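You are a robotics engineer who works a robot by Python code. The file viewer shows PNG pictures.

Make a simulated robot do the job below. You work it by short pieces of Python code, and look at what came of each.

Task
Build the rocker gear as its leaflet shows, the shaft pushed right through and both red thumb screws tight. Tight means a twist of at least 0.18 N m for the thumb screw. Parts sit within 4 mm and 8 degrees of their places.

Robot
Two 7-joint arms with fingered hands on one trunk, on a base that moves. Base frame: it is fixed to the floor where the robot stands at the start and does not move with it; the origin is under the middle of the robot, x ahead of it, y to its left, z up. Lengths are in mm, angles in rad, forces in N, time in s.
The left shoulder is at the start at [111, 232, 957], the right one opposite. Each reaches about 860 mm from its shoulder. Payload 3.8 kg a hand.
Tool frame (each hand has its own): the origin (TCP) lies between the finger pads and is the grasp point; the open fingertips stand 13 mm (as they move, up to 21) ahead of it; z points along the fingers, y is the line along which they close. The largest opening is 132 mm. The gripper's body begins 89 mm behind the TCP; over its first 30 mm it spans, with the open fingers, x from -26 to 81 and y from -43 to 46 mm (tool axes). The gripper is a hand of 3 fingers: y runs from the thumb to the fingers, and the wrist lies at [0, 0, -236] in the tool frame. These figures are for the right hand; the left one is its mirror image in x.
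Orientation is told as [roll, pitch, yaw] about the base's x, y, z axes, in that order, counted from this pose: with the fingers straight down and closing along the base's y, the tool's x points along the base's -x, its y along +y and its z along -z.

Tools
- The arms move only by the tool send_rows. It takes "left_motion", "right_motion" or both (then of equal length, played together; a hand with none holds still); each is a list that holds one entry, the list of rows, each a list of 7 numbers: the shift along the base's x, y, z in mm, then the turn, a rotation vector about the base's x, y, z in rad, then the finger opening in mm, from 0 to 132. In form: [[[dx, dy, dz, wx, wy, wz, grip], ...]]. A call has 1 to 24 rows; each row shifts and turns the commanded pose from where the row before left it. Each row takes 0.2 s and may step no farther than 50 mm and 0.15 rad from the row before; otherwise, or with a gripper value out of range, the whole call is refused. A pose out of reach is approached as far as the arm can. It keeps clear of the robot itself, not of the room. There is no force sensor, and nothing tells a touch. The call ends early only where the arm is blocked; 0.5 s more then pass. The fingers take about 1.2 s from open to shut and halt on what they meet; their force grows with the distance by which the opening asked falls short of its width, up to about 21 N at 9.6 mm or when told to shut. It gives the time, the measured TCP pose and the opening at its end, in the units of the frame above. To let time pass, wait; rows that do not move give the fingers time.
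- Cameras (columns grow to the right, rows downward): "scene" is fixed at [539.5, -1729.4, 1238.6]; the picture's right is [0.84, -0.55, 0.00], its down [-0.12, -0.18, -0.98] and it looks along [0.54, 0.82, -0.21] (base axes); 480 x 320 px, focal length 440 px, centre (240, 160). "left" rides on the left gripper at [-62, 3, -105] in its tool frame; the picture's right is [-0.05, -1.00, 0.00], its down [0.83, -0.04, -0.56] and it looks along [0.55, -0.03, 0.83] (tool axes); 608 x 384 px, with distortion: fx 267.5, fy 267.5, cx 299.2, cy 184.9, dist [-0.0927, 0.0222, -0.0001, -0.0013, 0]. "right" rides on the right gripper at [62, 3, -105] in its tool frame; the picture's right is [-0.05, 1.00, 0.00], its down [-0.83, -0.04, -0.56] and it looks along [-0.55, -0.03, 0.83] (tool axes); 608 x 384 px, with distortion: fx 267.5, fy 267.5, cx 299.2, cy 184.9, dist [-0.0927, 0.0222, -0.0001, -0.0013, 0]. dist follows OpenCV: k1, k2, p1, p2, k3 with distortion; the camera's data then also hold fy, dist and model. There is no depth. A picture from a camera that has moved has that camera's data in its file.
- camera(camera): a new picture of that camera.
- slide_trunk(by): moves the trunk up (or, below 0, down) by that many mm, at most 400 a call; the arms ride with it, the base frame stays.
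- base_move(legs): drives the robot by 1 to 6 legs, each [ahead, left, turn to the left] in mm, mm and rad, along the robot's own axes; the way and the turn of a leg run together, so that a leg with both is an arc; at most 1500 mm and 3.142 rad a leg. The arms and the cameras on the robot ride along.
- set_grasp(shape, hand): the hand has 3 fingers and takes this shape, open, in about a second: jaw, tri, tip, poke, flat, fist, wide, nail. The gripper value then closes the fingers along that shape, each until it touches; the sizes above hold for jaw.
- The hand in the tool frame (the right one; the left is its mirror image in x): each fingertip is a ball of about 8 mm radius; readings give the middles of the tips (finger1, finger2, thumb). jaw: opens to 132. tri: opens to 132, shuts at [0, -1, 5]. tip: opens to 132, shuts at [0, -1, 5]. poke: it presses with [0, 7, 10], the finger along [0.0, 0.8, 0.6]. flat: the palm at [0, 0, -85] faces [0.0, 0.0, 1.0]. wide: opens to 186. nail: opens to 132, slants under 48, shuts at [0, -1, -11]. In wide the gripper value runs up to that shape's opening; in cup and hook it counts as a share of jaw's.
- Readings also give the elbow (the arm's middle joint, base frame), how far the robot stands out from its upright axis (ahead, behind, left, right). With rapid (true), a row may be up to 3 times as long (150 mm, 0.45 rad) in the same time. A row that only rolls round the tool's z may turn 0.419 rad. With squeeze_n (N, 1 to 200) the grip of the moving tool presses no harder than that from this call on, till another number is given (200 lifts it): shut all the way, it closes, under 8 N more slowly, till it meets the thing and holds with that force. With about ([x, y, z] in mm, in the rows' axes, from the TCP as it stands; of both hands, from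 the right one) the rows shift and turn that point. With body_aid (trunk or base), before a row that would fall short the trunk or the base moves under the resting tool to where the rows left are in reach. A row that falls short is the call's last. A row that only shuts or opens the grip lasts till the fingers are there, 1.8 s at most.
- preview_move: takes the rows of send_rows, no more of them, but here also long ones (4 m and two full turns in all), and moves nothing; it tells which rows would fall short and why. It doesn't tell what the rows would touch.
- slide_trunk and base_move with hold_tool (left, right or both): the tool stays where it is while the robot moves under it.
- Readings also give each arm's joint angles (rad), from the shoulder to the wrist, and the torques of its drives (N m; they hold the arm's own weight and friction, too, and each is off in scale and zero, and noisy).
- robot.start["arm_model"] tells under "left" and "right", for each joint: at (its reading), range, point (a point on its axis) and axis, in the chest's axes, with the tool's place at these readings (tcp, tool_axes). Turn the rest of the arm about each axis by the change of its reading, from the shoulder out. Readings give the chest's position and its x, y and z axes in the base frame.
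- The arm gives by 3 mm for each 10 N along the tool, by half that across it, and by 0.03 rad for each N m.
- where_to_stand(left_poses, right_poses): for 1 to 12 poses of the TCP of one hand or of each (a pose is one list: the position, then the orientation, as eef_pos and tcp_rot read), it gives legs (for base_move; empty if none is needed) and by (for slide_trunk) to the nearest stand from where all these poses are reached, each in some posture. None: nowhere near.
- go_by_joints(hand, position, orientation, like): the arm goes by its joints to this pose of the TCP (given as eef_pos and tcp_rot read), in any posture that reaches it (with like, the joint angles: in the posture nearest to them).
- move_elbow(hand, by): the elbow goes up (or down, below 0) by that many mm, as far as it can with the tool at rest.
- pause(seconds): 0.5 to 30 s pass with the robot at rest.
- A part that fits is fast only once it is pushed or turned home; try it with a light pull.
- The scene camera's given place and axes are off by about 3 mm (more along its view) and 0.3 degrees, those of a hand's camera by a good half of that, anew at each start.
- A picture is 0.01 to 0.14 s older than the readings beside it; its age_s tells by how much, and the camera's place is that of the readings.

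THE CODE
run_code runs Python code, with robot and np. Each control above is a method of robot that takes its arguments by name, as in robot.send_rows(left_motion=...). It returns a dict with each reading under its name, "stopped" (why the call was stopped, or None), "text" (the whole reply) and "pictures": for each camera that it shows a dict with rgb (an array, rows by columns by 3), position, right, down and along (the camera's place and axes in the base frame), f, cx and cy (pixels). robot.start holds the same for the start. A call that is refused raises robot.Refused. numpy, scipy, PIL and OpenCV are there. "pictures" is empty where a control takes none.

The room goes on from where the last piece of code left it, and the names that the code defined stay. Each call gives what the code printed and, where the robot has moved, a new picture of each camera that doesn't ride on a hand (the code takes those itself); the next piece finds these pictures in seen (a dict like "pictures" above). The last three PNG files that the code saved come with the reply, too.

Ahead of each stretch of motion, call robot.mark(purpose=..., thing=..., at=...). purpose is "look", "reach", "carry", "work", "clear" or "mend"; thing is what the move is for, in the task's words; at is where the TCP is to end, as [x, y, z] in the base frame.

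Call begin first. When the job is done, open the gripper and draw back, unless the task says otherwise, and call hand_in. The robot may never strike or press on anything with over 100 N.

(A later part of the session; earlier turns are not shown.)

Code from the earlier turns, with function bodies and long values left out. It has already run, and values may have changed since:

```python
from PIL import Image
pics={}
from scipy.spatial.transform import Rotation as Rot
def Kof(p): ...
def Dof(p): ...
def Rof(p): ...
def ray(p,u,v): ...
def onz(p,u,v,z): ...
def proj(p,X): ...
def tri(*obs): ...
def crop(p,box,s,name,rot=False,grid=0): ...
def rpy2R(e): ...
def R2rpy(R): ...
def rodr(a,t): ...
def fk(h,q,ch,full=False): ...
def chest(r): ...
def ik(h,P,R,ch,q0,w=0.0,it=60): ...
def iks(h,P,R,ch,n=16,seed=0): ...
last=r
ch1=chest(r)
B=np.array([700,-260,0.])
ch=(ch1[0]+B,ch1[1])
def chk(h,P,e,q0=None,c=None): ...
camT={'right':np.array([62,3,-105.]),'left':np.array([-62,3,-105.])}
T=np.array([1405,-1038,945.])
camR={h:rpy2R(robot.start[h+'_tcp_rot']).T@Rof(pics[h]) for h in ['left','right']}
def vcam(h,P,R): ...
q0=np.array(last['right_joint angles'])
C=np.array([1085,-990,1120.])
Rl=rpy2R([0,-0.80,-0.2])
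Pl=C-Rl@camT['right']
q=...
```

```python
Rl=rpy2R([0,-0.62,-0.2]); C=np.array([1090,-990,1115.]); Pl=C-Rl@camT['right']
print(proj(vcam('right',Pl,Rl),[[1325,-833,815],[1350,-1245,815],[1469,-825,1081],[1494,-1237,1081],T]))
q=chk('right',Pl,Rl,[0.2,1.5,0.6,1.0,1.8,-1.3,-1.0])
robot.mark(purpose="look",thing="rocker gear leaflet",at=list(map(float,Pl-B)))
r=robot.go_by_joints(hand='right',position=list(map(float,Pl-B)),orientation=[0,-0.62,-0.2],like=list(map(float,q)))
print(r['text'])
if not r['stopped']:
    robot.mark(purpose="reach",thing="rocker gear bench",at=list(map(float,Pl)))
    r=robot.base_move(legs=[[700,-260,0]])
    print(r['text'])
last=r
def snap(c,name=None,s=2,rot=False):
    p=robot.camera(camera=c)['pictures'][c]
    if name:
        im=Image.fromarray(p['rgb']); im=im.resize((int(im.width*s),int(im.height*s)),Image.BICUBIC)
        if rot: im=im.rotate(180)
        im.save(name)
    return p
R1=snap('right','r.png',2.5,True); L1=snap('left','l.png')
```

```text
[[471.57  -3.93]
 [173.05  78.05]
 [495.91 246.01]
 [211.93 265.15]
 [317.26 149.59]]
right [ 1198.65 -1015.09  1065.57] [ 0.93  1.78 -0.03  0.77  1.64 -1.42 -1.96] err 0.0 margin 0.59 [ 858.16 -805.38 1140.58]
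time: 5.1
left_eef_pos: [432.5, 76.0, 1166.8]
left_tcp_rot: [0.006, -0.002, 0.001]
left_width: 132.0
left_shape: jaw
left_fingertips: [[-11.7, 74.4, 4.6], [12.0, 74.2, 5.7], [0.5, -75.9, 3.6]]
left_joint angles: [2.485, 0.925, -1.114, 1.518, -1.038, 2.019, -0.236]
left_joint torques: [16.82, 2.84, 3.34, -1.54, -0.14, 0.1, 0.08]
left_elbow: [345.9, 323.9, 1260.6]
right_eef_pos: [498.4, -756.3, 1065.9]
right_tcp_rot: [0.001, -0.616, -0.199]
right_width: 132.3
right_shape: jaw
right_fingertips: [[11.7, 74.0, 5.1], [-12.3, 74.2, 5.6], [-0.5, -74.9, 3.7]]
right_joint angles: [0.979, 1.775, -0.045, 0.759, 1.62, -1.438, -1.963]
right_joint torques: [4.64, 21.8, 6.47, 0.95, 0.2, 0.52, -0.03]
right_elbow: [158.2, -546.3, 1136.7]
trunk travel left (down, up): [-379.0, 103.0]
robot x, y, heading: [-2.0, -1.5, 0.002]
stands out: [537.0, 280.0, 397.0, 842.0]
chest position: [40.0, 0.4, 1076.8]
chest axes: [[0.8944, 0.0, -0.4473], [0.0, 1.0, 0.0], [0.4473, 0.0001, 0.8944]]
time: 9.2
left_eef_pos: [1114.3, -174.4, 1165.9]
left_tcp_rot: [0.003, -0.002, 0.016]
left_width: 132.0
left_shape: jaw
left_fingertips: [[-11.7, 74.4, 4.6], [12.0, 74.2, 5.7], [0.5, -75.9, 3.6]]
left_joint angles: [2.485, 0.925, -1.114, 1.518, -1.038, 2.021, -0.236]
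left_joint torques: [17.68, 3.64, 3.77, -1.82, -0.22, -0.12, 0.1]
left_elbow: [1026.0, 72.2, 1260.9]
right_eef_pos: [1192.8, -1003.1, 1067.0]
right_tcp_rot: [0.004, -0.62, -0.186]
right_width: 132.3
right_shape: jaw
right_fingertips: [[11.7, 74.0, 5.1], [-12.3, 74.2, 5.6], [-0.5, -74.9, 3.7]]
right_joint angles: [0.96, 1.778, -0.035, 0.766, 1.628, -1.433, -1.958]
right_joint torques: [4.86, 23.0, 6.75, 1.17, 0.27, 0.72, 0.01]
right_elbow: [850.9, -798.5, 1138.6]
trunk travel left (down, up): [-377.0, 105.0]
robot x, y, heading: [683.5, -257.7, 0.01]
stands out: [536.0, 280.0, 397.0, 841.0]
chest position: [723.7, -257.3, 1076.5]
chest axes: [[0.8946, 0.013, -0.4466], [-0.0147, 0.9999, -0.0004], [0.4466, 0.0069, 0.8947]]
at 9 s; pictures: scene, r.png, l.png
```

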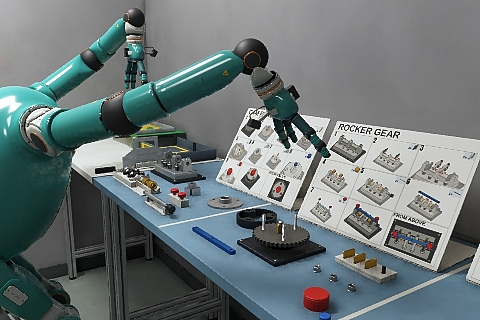

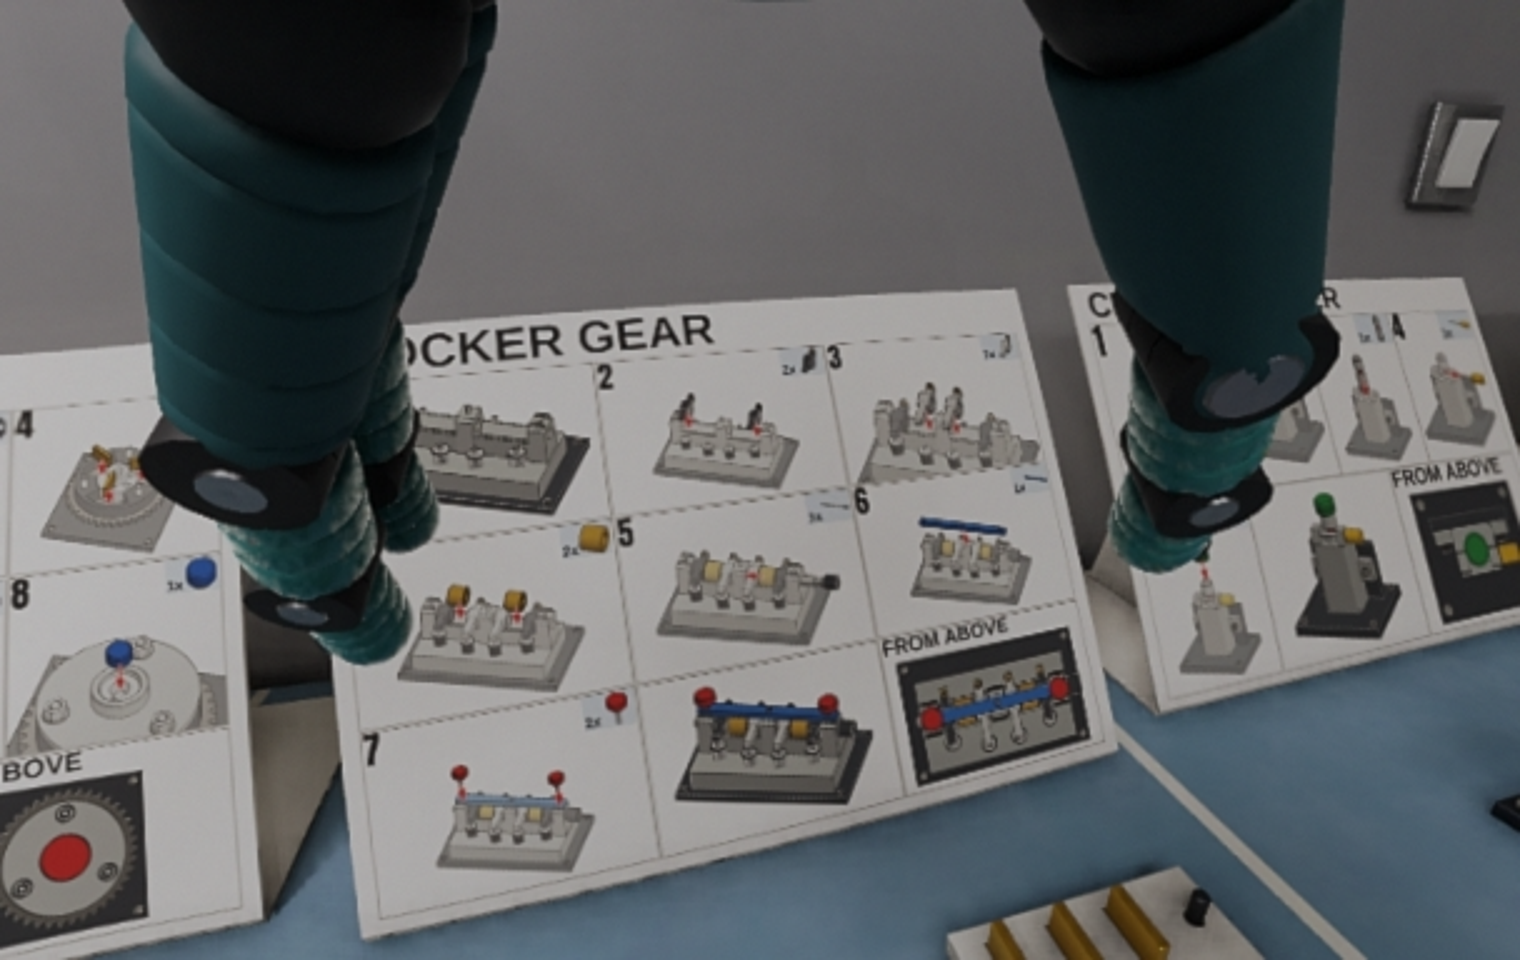

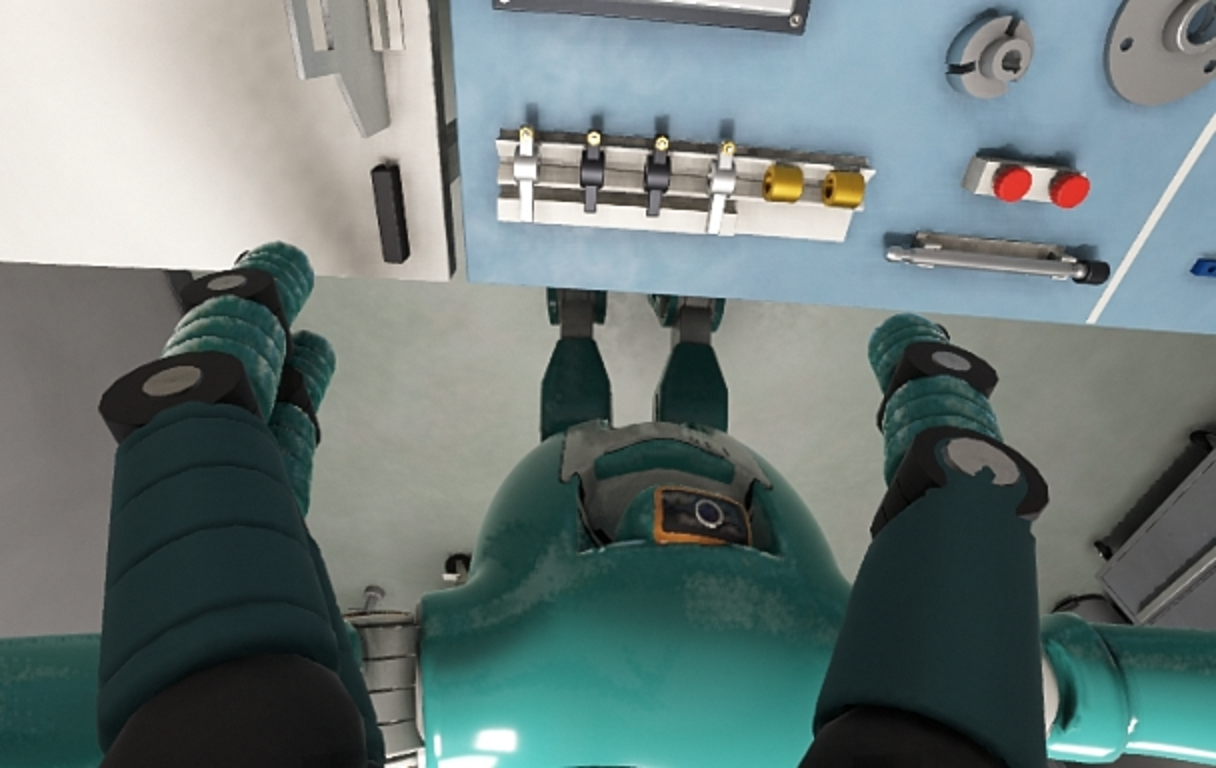

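```python
def snapn(c,n=6):
    ps=[robot.camera(camera=c)['pictures'][c] for i in range(n)]
    p=dict(ps[-1]); p['rgb']=np.mean([q['rgb'] for q in ps],0).round().astype(np.uint8); return p
R1=snapn('right'); L1=snapn('left')
def bright(p,g=1.5):
    q=dict(p); q['rgb']=np.clip(p['rgb'].astype(float)*g,0,255).astype(np.uint8); return q
crop(bright(R1),(185,130,370,255),8,'a.png',rot=True)
crop(bright(R1),(155,55,350,145),8,'b.png',rot=True)
crop(L1,(240,50,445,130),7,'c.png',grid=10)
```

```text
at 9 s; pictures: a.png, b.png, c.png
```

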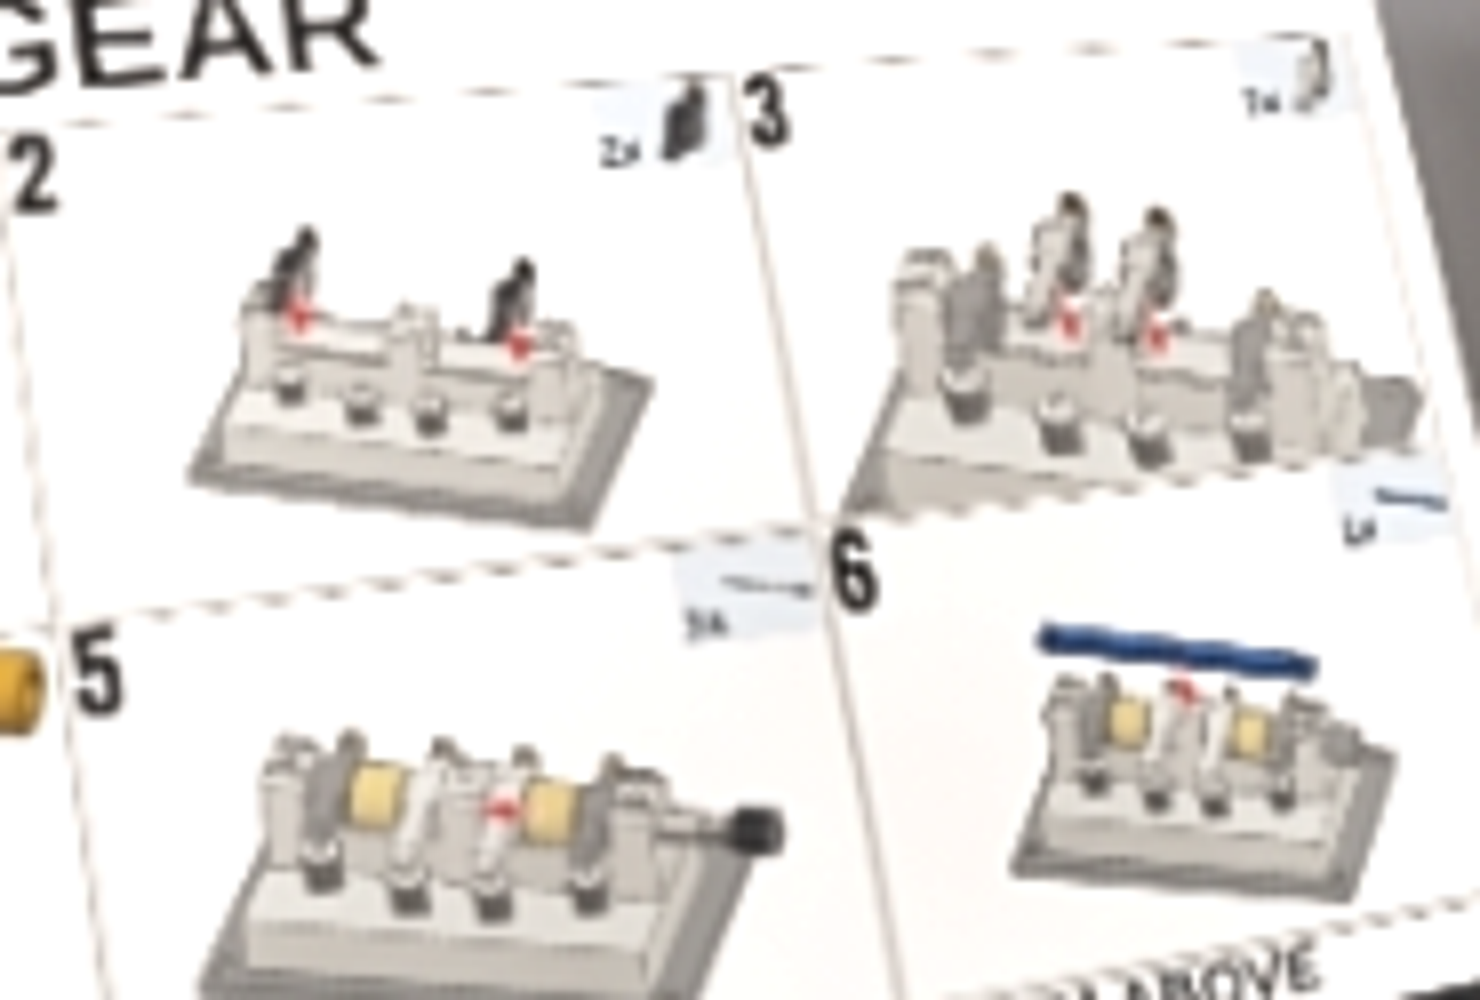

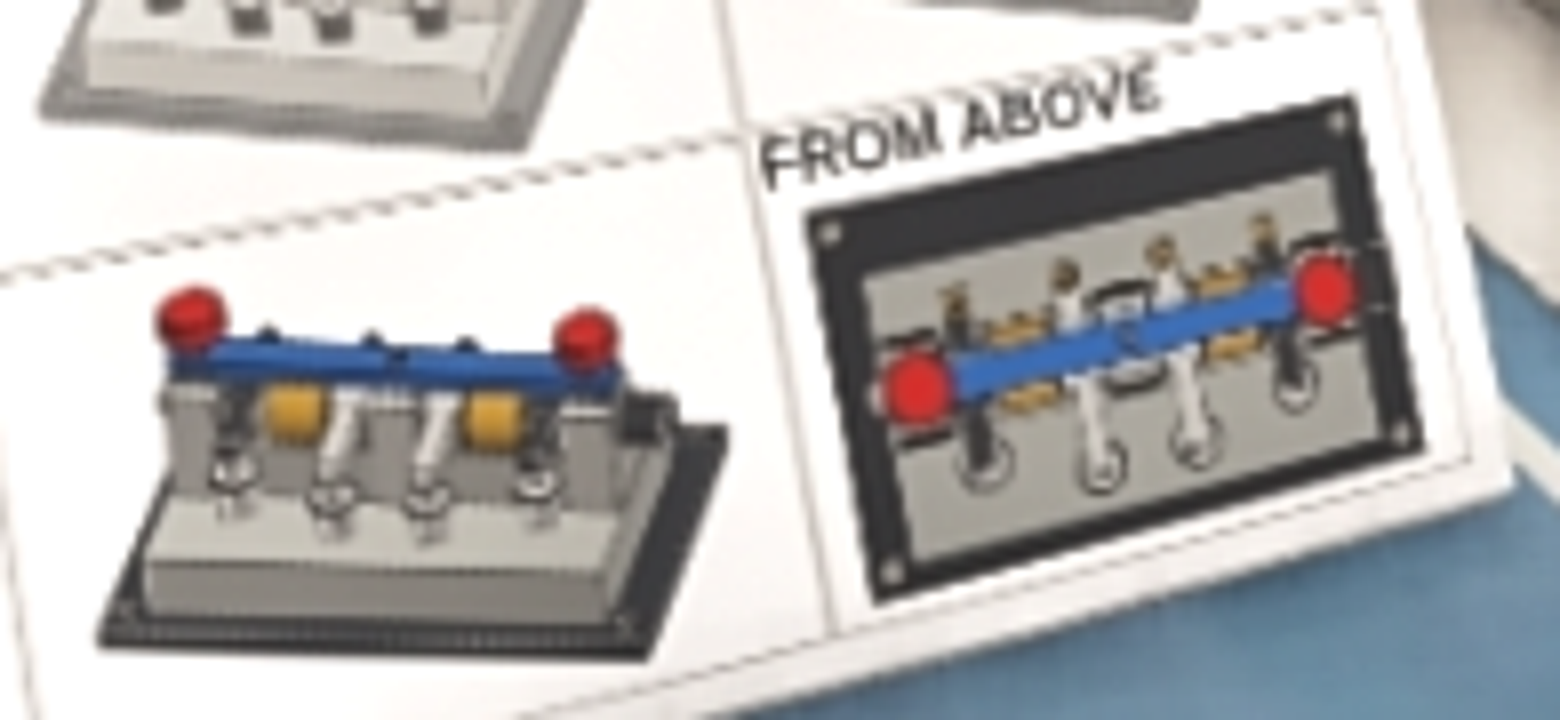

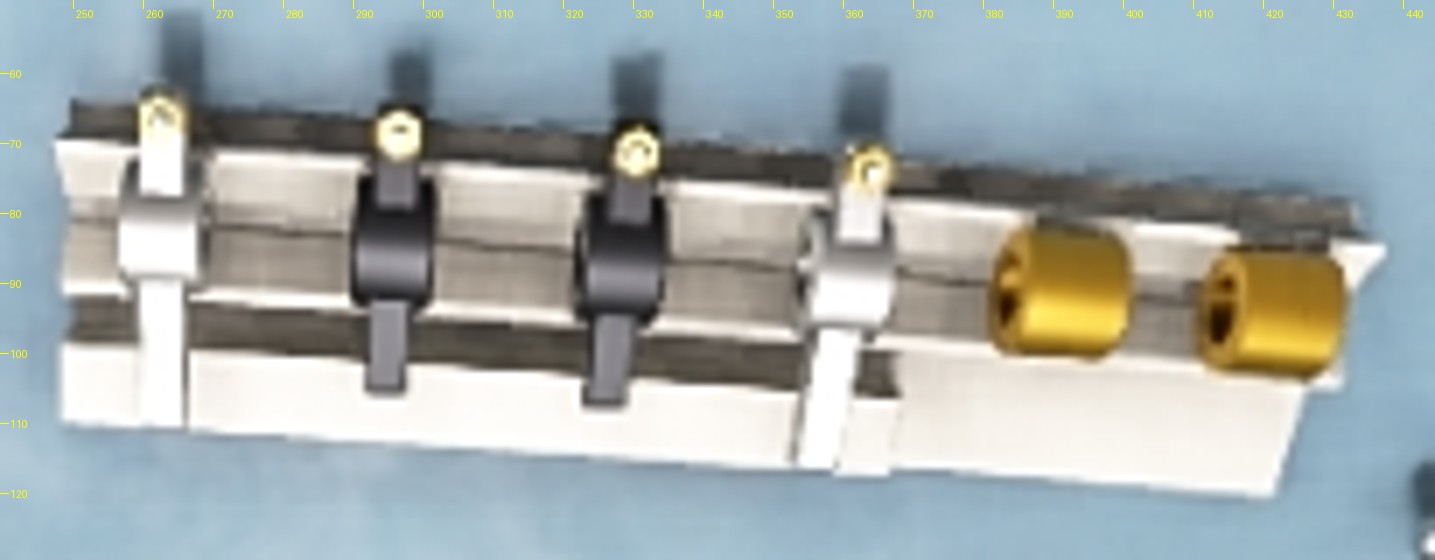

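```python
from scipy.spatial.transform import Slerp
def pose(h,r=None):
    r=r or last; return np.array(r[h+'_eef_pos'],float),rpy2R(r[h+'_tcp_rot'])
grip={'left':132.,'right':132.}
def mkrows(h,wps,step=40,astep=0.13,n=None,start=None,ease=True):
    """wps: list of (P,R or None,grip or None); corners are rounded by resampling"""
    P0,Rs=start or pose(h); Ps=[P0];Rl=[Rs];G=[grip[h]]
    for w in wps:
        Ps.append(np.array(w[0],float)); Rl.append(Rl[-1] if len(w)<2 or w[1] is None else w[1]); G.append(G[-1] if len(w)<3 or w[2] is None else w[2])
    cost=[max(np.linalg.norm(Ps[i+1]-Ps[i])/(wps[i][3] if len(wps[i])>3 else step),Rot.from_matrix(Rl[i+1]@Rl[i].T).magnitude()/astep,1e-3) for i in range(len(wps))]
    s=np.r_[0,np.cumsum(cost)]; N=n or int(np.ceil(s[-1]-1e-6))+(1 if ease and s[-1]>2 else 0); N=max(N,1)
    w=np.ones(N)
    if ease and N>3: w[0]=0.6; w[-1]=0.45
    t=np.r_[0,np.cumsum(w)]/w.sum()*s[-1]; t[-1]=s[-1]
    PP=np.array([np.interp(t,s,np.array(Ps)[:,k]) for k in range(3)]).T; RR=Slerp(s,Rot.from_matrix(Rl))(t); GG=np.interp(t,s,G)
    return [[*map(float,PP[i+1]-PP[i]),*map(float,(RR[i+1]*RR[i].inv()).as_rotvec()),float(GG[i+1])] for i in range(N)]
def show(r,hs=('left','right')):
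    print('t',r['time'],'stopped',r['stopped'])
    for h in hs: print(' ',h,r[h+'_eef_pos'],r[h+'_tcp_rot'],'w',r[h+'_width'],'q',r[h+'_joint angles'],'\n     tips',r[h+'_fingertips'],'tq',r[h+'_joint torques'])
def send(left=None,right=None,quiet=False,**kw):
    global last
    n=max(len(left or []),len(right or []))
    if left and len(left)<n: left=left+[[0]*6+[left[-1][6]]]*(n-len(left))
    if right and len(right)<n: right=right+[[0]*6+[right[-1][6]]]*(n-len(right))
    for i in range(0,n,24):
        a={}
        if left: a['left_motion']=[left[i:i+24]]
        if right: a['right_motion']=[right[i:i+24]]
        last=robot.send_rows(**a,**kw)
        if left: grip['left']=left[i:i+24][-1][6]
        if right: grip['right']=right[i:i+24][-1][6]
        if last['stopped']: print(last['text']); break
    if not quiet: show(last,[h for h,v in (('left',left),('right',right)) if v])
    return last
def mark(p,t,at): robot.mark(purpose=p,thing=t,at=[float(x) for x in at])
rows=mkrows('left',[([1265,-195,1000],rpy2R([0,0,0]))])
print(robot.preview_move(left_motion=[rows])['text'])
mark('look','rocker gear head and rockers',[1265,-195,1000])
send(left=rows)
L2=snapn('left'); crop(L2,(0,0,608,384),2.5,'l.png',grid=20)
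```

```text
every row is in reach
left fingertips at the last pose, as now bent (base frame): [[1278.0, -121.0, 995.0], [1254.0, -121.0, 995.0], [1266.0, -270.0, 996.0]]
t 11.0 stopped None
  left [1264.4, -195.1, 1003.5] [0.0, 0.0, -0.003] w 132.0 q [2.335, 0.747, -1.475, 1.187, -1.223, 1.67, -0.639] 
     tips [[-11.7, 74.4, 4.6], [12.0, 74.2, 5.7], [0.5, -75.9, 3.6]] tq [21.76, 6.53, 4.84, -1.25, -0.2, 0.0, 0.08]
at 11 s; pictures: scene, l.png
```

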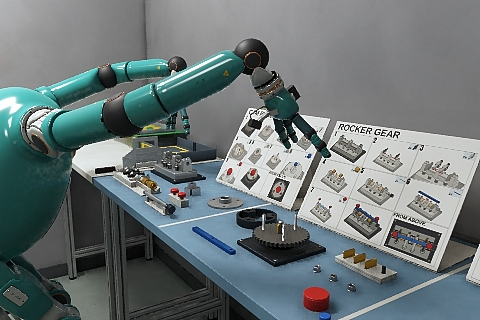

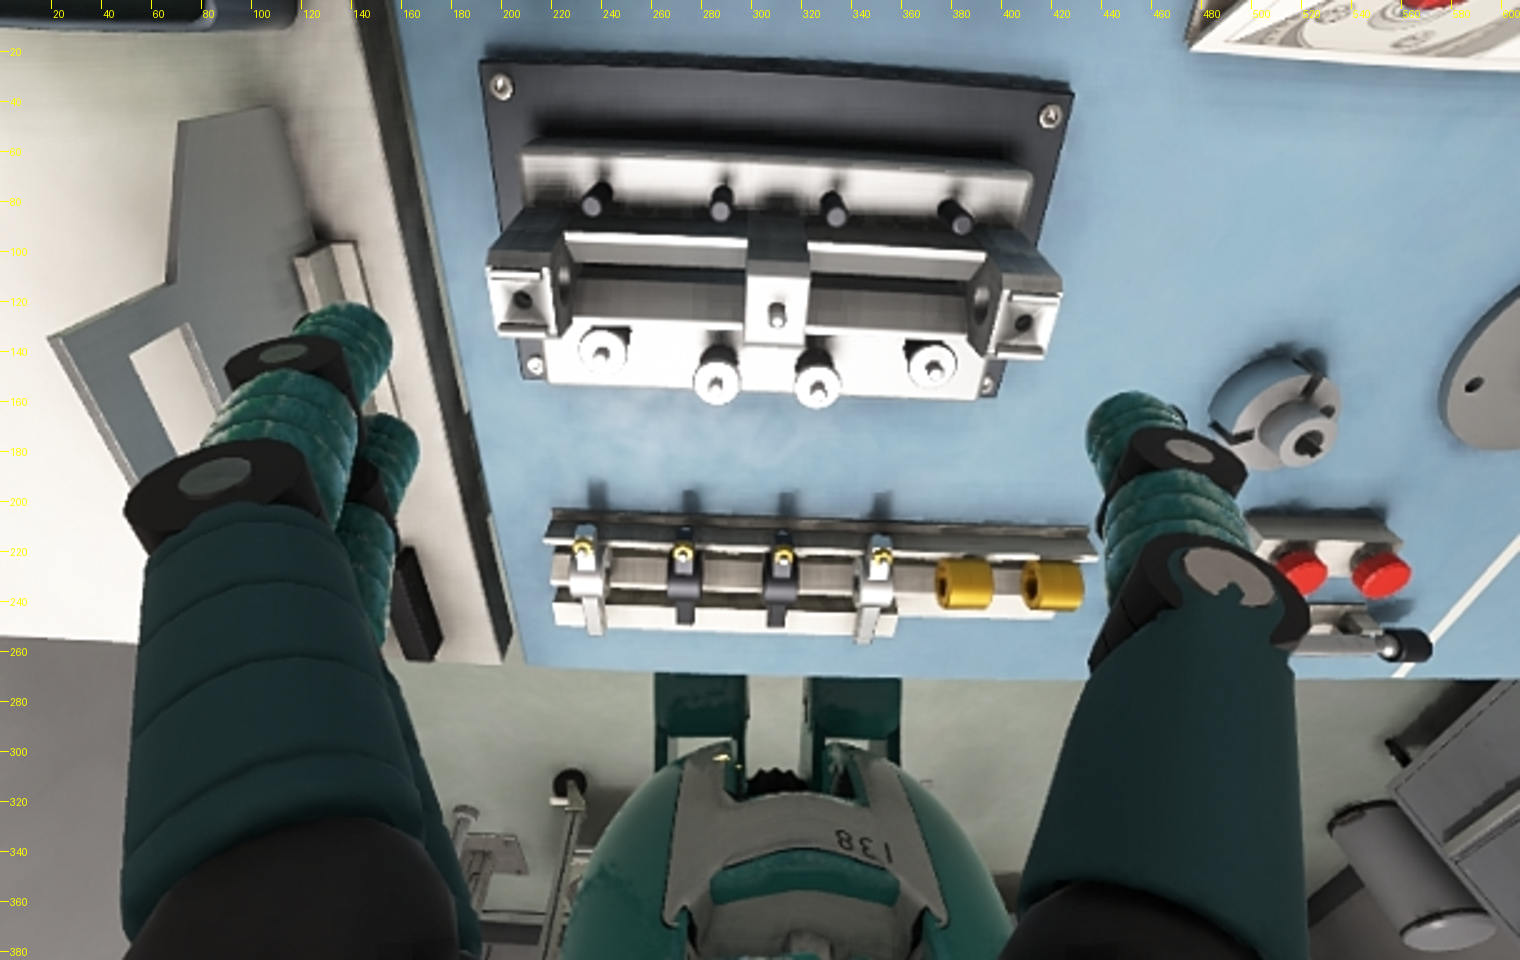

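```python
crop(L2,(185,55,320,170),11,'a.png',grid=5)
crop(L2,(295,60,430,175),11,'b.png',grid=5)
crop(L2,(210,190,445,265),6.5,'c.png',grid=10)
print(L2['position'],L1['position'])
```

```text
[1328.1 -192.6 1106.6] [1177.1 -170.1 1270.3]
at 11 s; pictures: a.png, b.png, c.png
```

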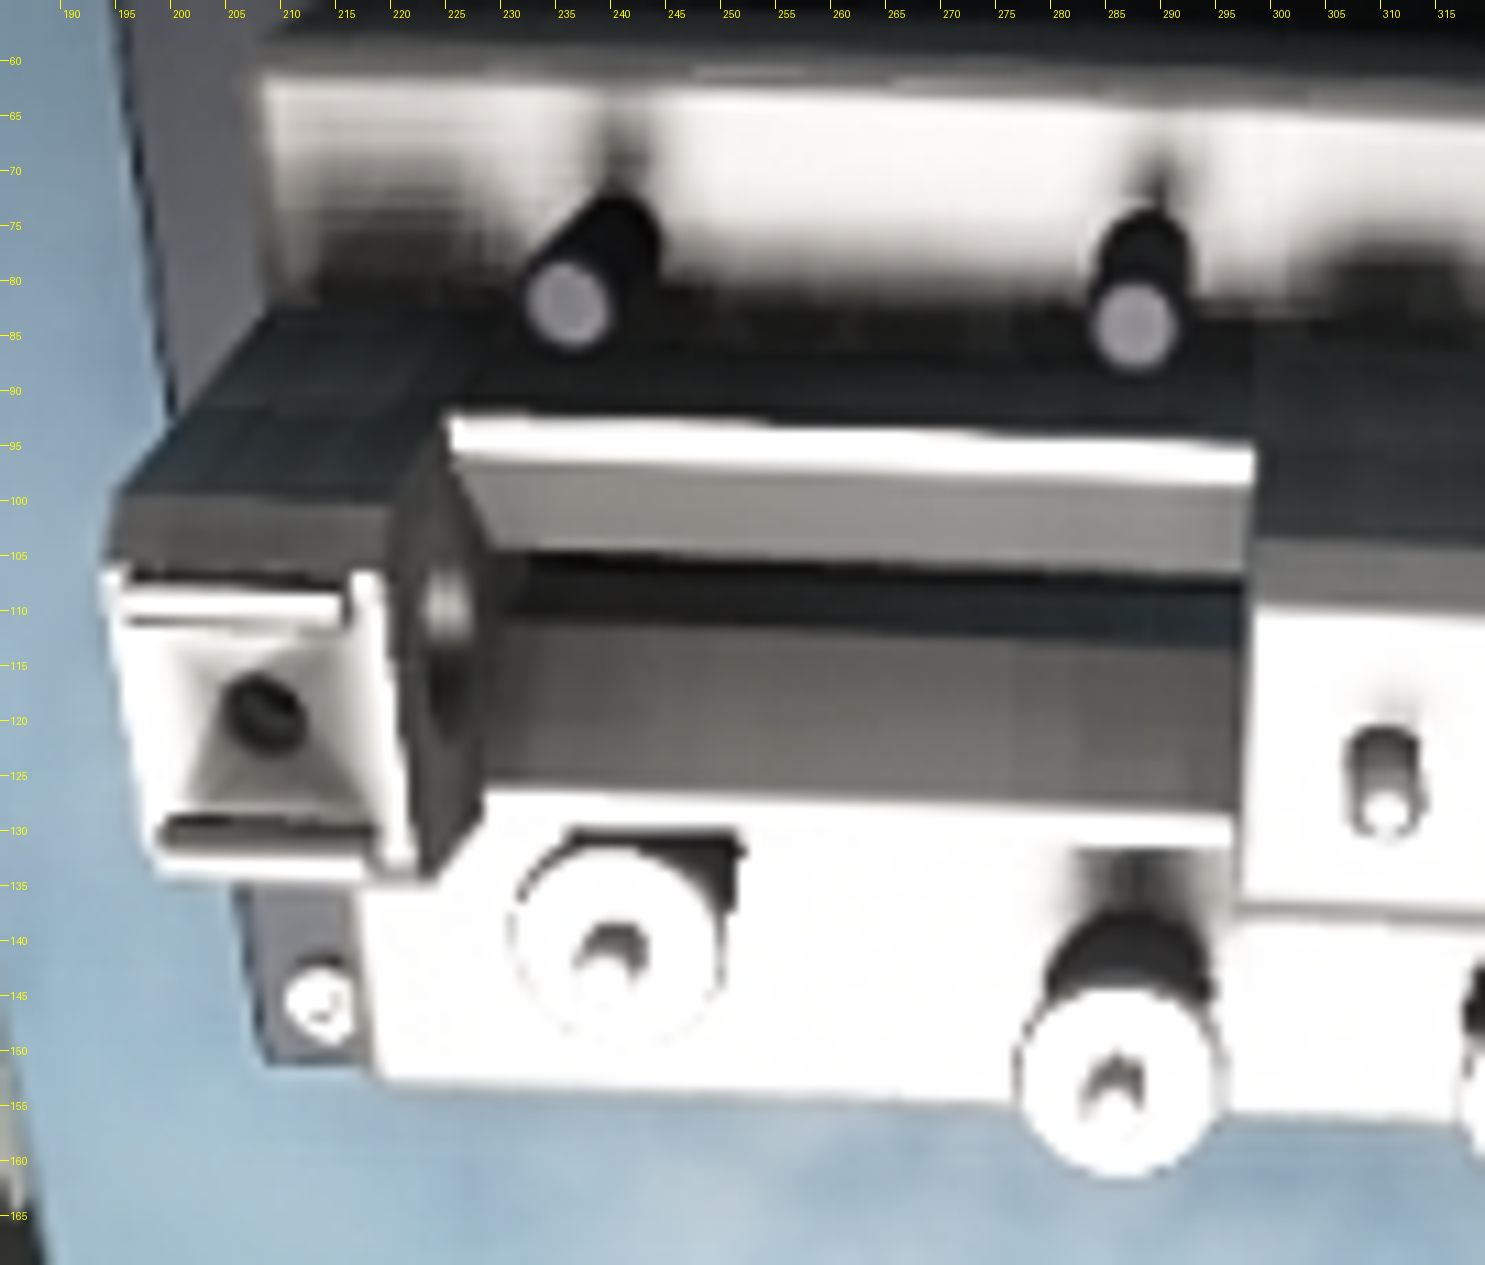

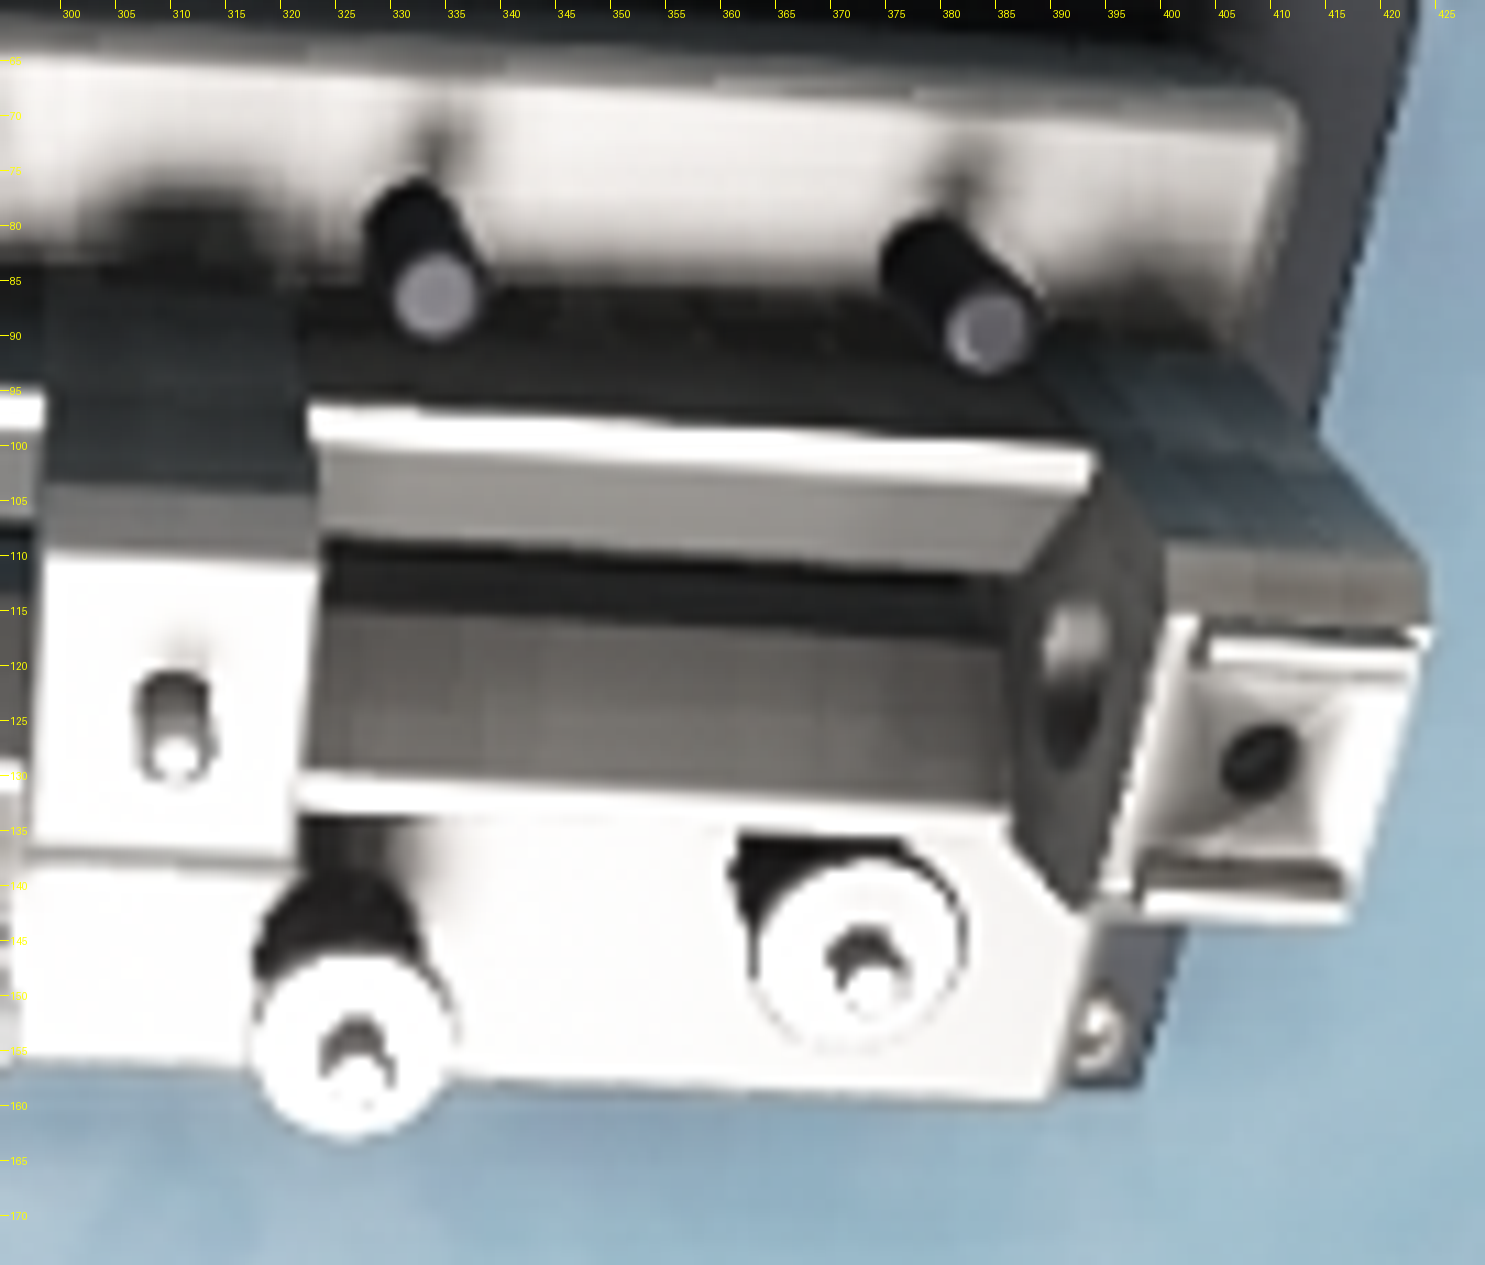

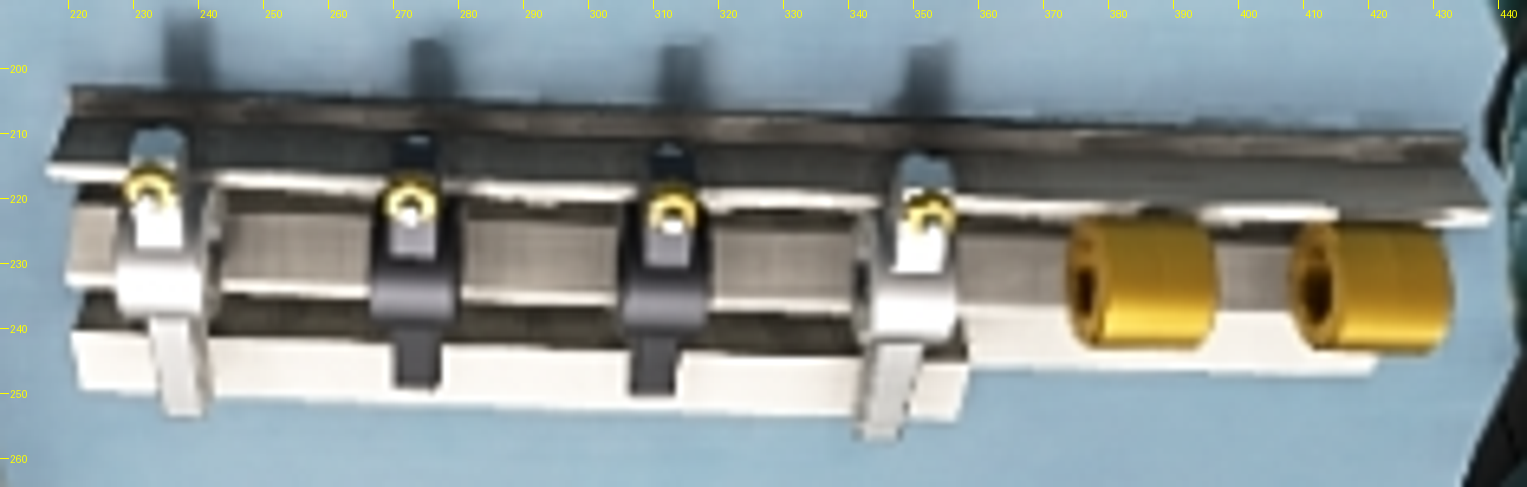

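```python
S2=snapn('scene'); crop(S2,(145,143,210,188),20,'a.png',grid=5)
def ony(p,u,v,y):
    o,d=ray(p,u,v); return o+d*(y-o[1])/d[1]
def onx(p,u,v,x):
    o,d=ray(p,u,v); return o+d*(x-o[0])/d[0]
c1=lambda X,Y:(L1,240+X/7,50+Y/7)
c2=lambda X,Y:(L2,210+X/6.5,190+Y/6.5)
for n,a,b in [('nut1',(160,122),(148,200)),('nut2',(397,138),(410,212)),('nut3',(636,158),(674,222)),('nut4',(868,170),(932,222)),
 ('tipL2',(365,392),(394,388)),('tipR2',(404,394),(440,390)),('tipL3',(583,405),(630,395)),('tipR3',(621,407),(675,396)),
 ('tipL1',(143,428),(163,417)),('tipR1',(186,430),(205,418)),('tipL4',(797,466),(857,439)),('tipR4',(837,468),(900,440)),
 ('hole sp1',(1010,294),(1086,285)),('hole sp2',(1222,313),(1318,291)),('rail RL',(55,142),(47,174)),('rail RR',(1386,246),(1492,220)),('ledgeFR',(888,474),(960,421)),('ledgeFL',(61,423),(80,389))]:
    print(n,tri(c1(*a),c2(*b)))
print(tri((L1,1012/2,182/2),(L2,1302/2.5,575/2.5)), tri((L1,1071/2,189/2),(L2,1383/2.5,577/2.5)))
print(tri((L1,796/2,20/2),(L2,394.5,153.8)))
```

```text
nut1 (array([1104.55, -120.65,  857.45]), [0.4, 0.4])
nut2 (array([1104.59, -170.38,  857.93]), [0.7, 0.7])
nut3 (array([1104.27, -220.7 ,  857.78]), [0.8, 0.8])
nut4 (array([1105.86, -270.27,  857.25]), [1.0, 1.0])
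tipL2 (array([1047.99, -166.22,  850.87]), [0.3, 0.3])
tipR2 (array([1048.15, -175.54,  851.06]), [0.8, 0.8])
tipL3 (array([1048.61, -216.11,  851.16]), [0.7, 0.7])
tipR3 (array([1048.8 , -225.25,  851.19]), [1.1, 1.1])
tipL1 (array([1036.4 , -116.01,  851.22]), [0.4, 0.4])
tipR1 (array([1036.62, -125.5 ,  851.25]), [0.0, 0.0])
tipL4 (array([1038.8 , -266.42,  853.16]), [0.3, 0.3])
tipR4 (array([1039.19, -275.72,  853.51]), [0.3, 0.3])
hole sp1 (array([1080.4 , -309.25,  846.91]), [0.5, 0.5])
hole sp2 (array([1080.92, -358.81,  847.7 ]), [0.7, 0.7])
rail RL (array([1096.24,  -96.07,  841.65]), [0.5, 0.5])
rail RR (array([1098.44, -393.55,  843.97]), [0.1, 0.1])
ledgeFR (array([1035.8 , -290.73,  844.64]), [0.7, 0.7])
ledgeFL (array([1033.12,  -95.38,  841.33]), [0.3, 0.3])
(array([1104.9 , -500.12,  860.45]), [1.4, 1.4]) (array([1104.68, -551.75,  860.72]), [0.5, 0.5])
(array([1193.85, -308.57,  833.11]), [0.9, 0.9])
at 11 s; pictures: a.png
```

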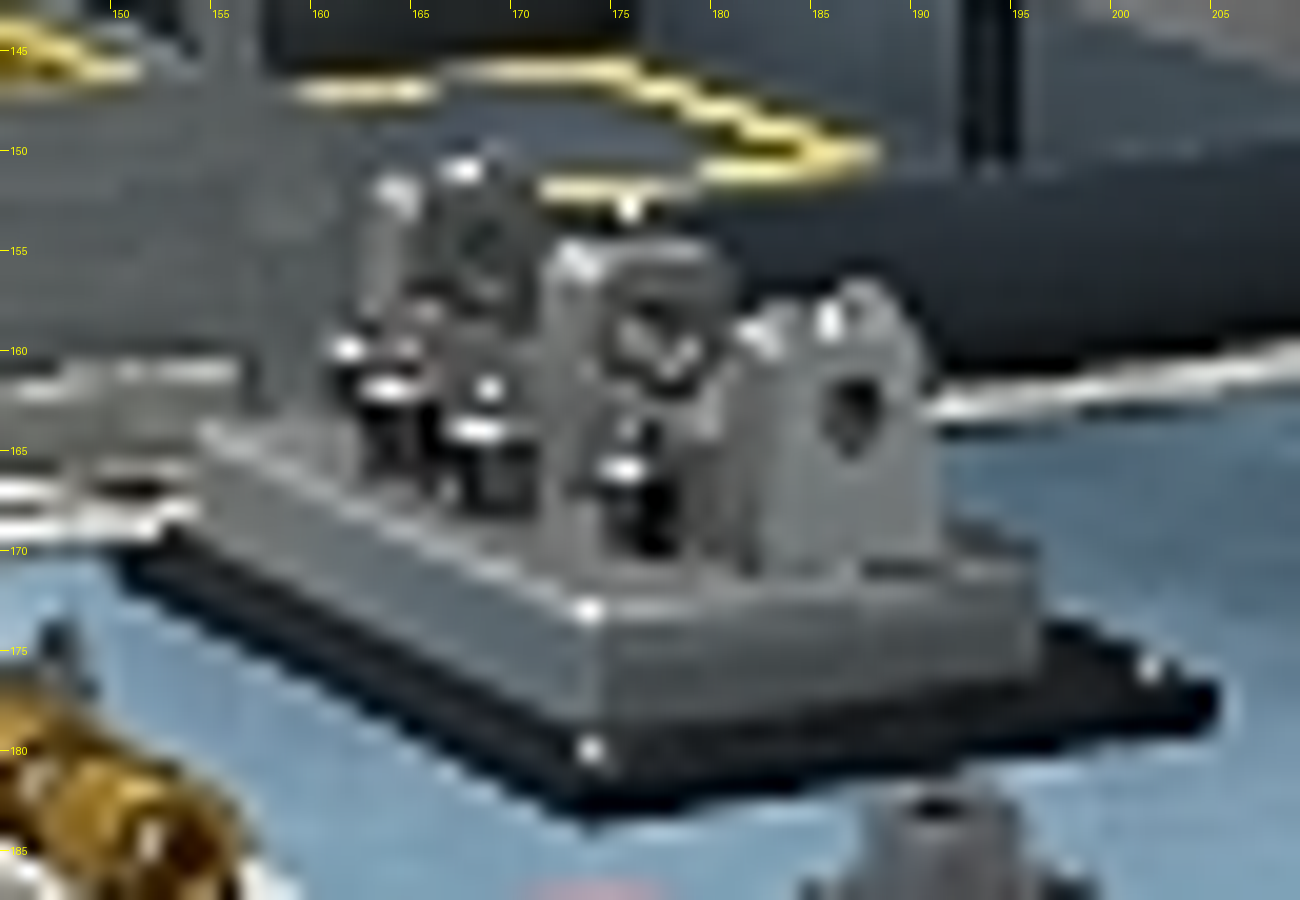

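```python
print(tri((S2,176.5,152.7),(L2,311,128.8)),tri((S2,174.4,180.4),(L2,394.5,153.8)),tri((S2,202.5,176.4),(L2,420.2,46.4)),tri((S2,176.0,166.4),(L2,372.9,146.6)),tri((S2,168.8,164.4),(L2,327.1,155)))
Rs=Rot.from_euler('x',0.40).as_matrix()@rpy2R([0,0,np.pi/2]); Ps=np.array([1205,-470,925.])
print(Rs)
print(proj(vcam('right',Ps,Rs),[[1250,-295,885],[1250,-110,885],[1080,-120,850],[1080,-370,850],[1200,-280,870],[1290,-280,870]]))
rows=mkrows('right',[([1190,-700,1010],Rot.from_euler('x',0.1).as_matrix()@rpy2R([0,-0.15,0.9])),(Ps,Rs)],step=45,astep=0.135)
print(len(rows),robot.preview_move(right_motion=[rows])['text'])
chk('right',Ps,Rs,[1.94,1.27,-1.37,1.62,1.73,-1.53,-2.36],chest(last))
```

```text
(array([1248.26, -205.4 ,  908.37]), [0.9, 0.9]) (array([1189.66, -310.2 ,  829.45]), [2.5, 2.5]) (array([1305.66, -309.  ,  828.78]), [2.3, 2.3]) (array([1216.44, -269.32,  870.25]), [2.4, 2.4]) (array([1206.16, -225.55,  870.93]), [1.4, 1.4])
[[-0.   -1.    0.  ]
 [-0.92  0.    0.39]
 [-0.39  0.   -0.92]]
[[265.41 237.66]
 [282.52 279.31]
 [381.14 253.27]
 [437.03 163.59]
 [310.72 228.96]
 [234.36 231.62]]
16 every row is in reach
right fingertips at the last pose, as now bent (base frame): [[1131.0, -479.0, 915.0], [1131.0, -457.0, 925.0], [1280.0, -468.0, 921.0]]
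right [1205. -470.  925.] [ 1.57  1.38 -0.82  1.76  1.91 -1.48 -2.35] err 0.0 margin 0.53 [ 975.76 -745.05 1084.28]
at 11 s; pictures: scene
```

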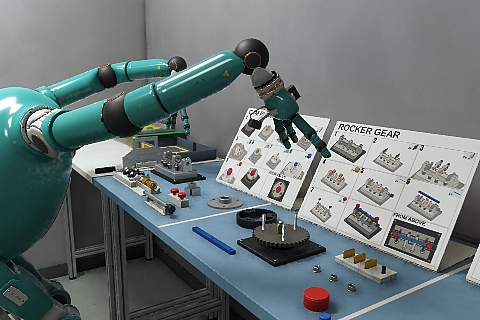

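```python
mark('look','rocker gear head from the shaft side',Ps)
send(right=rows)
R2=snapn('right'); crop(bright(R2,1.3),(0,0,608,384),2.5,'r.png',rot=True)
crop(bright(R2,1.3),(200,170,345,300),10,'a.png',grid=5)
crop(bright(R2,1.3),(345,140,475,270),10,'b.png',grid=5)
```

```text
t 14.6 stopped None
  right [1205.1, -471.1, 922.5] [-0.004, -0.399, 1.571] w 132.3 q [1.349, 1.201, -0.44, 1.745, 1.731, -1.702, -2.297] 
     tips [[11.7, 74.0, 5.1], [-12.3, 74.2, 5.6], [-0.5, -74.9, 3.7]] tq [11.73, 11.95, 9.35, 0.72, 0.32, 0.42, 0.04]
at 15 s; pictures: scene, r.png, a.png, b.png
```

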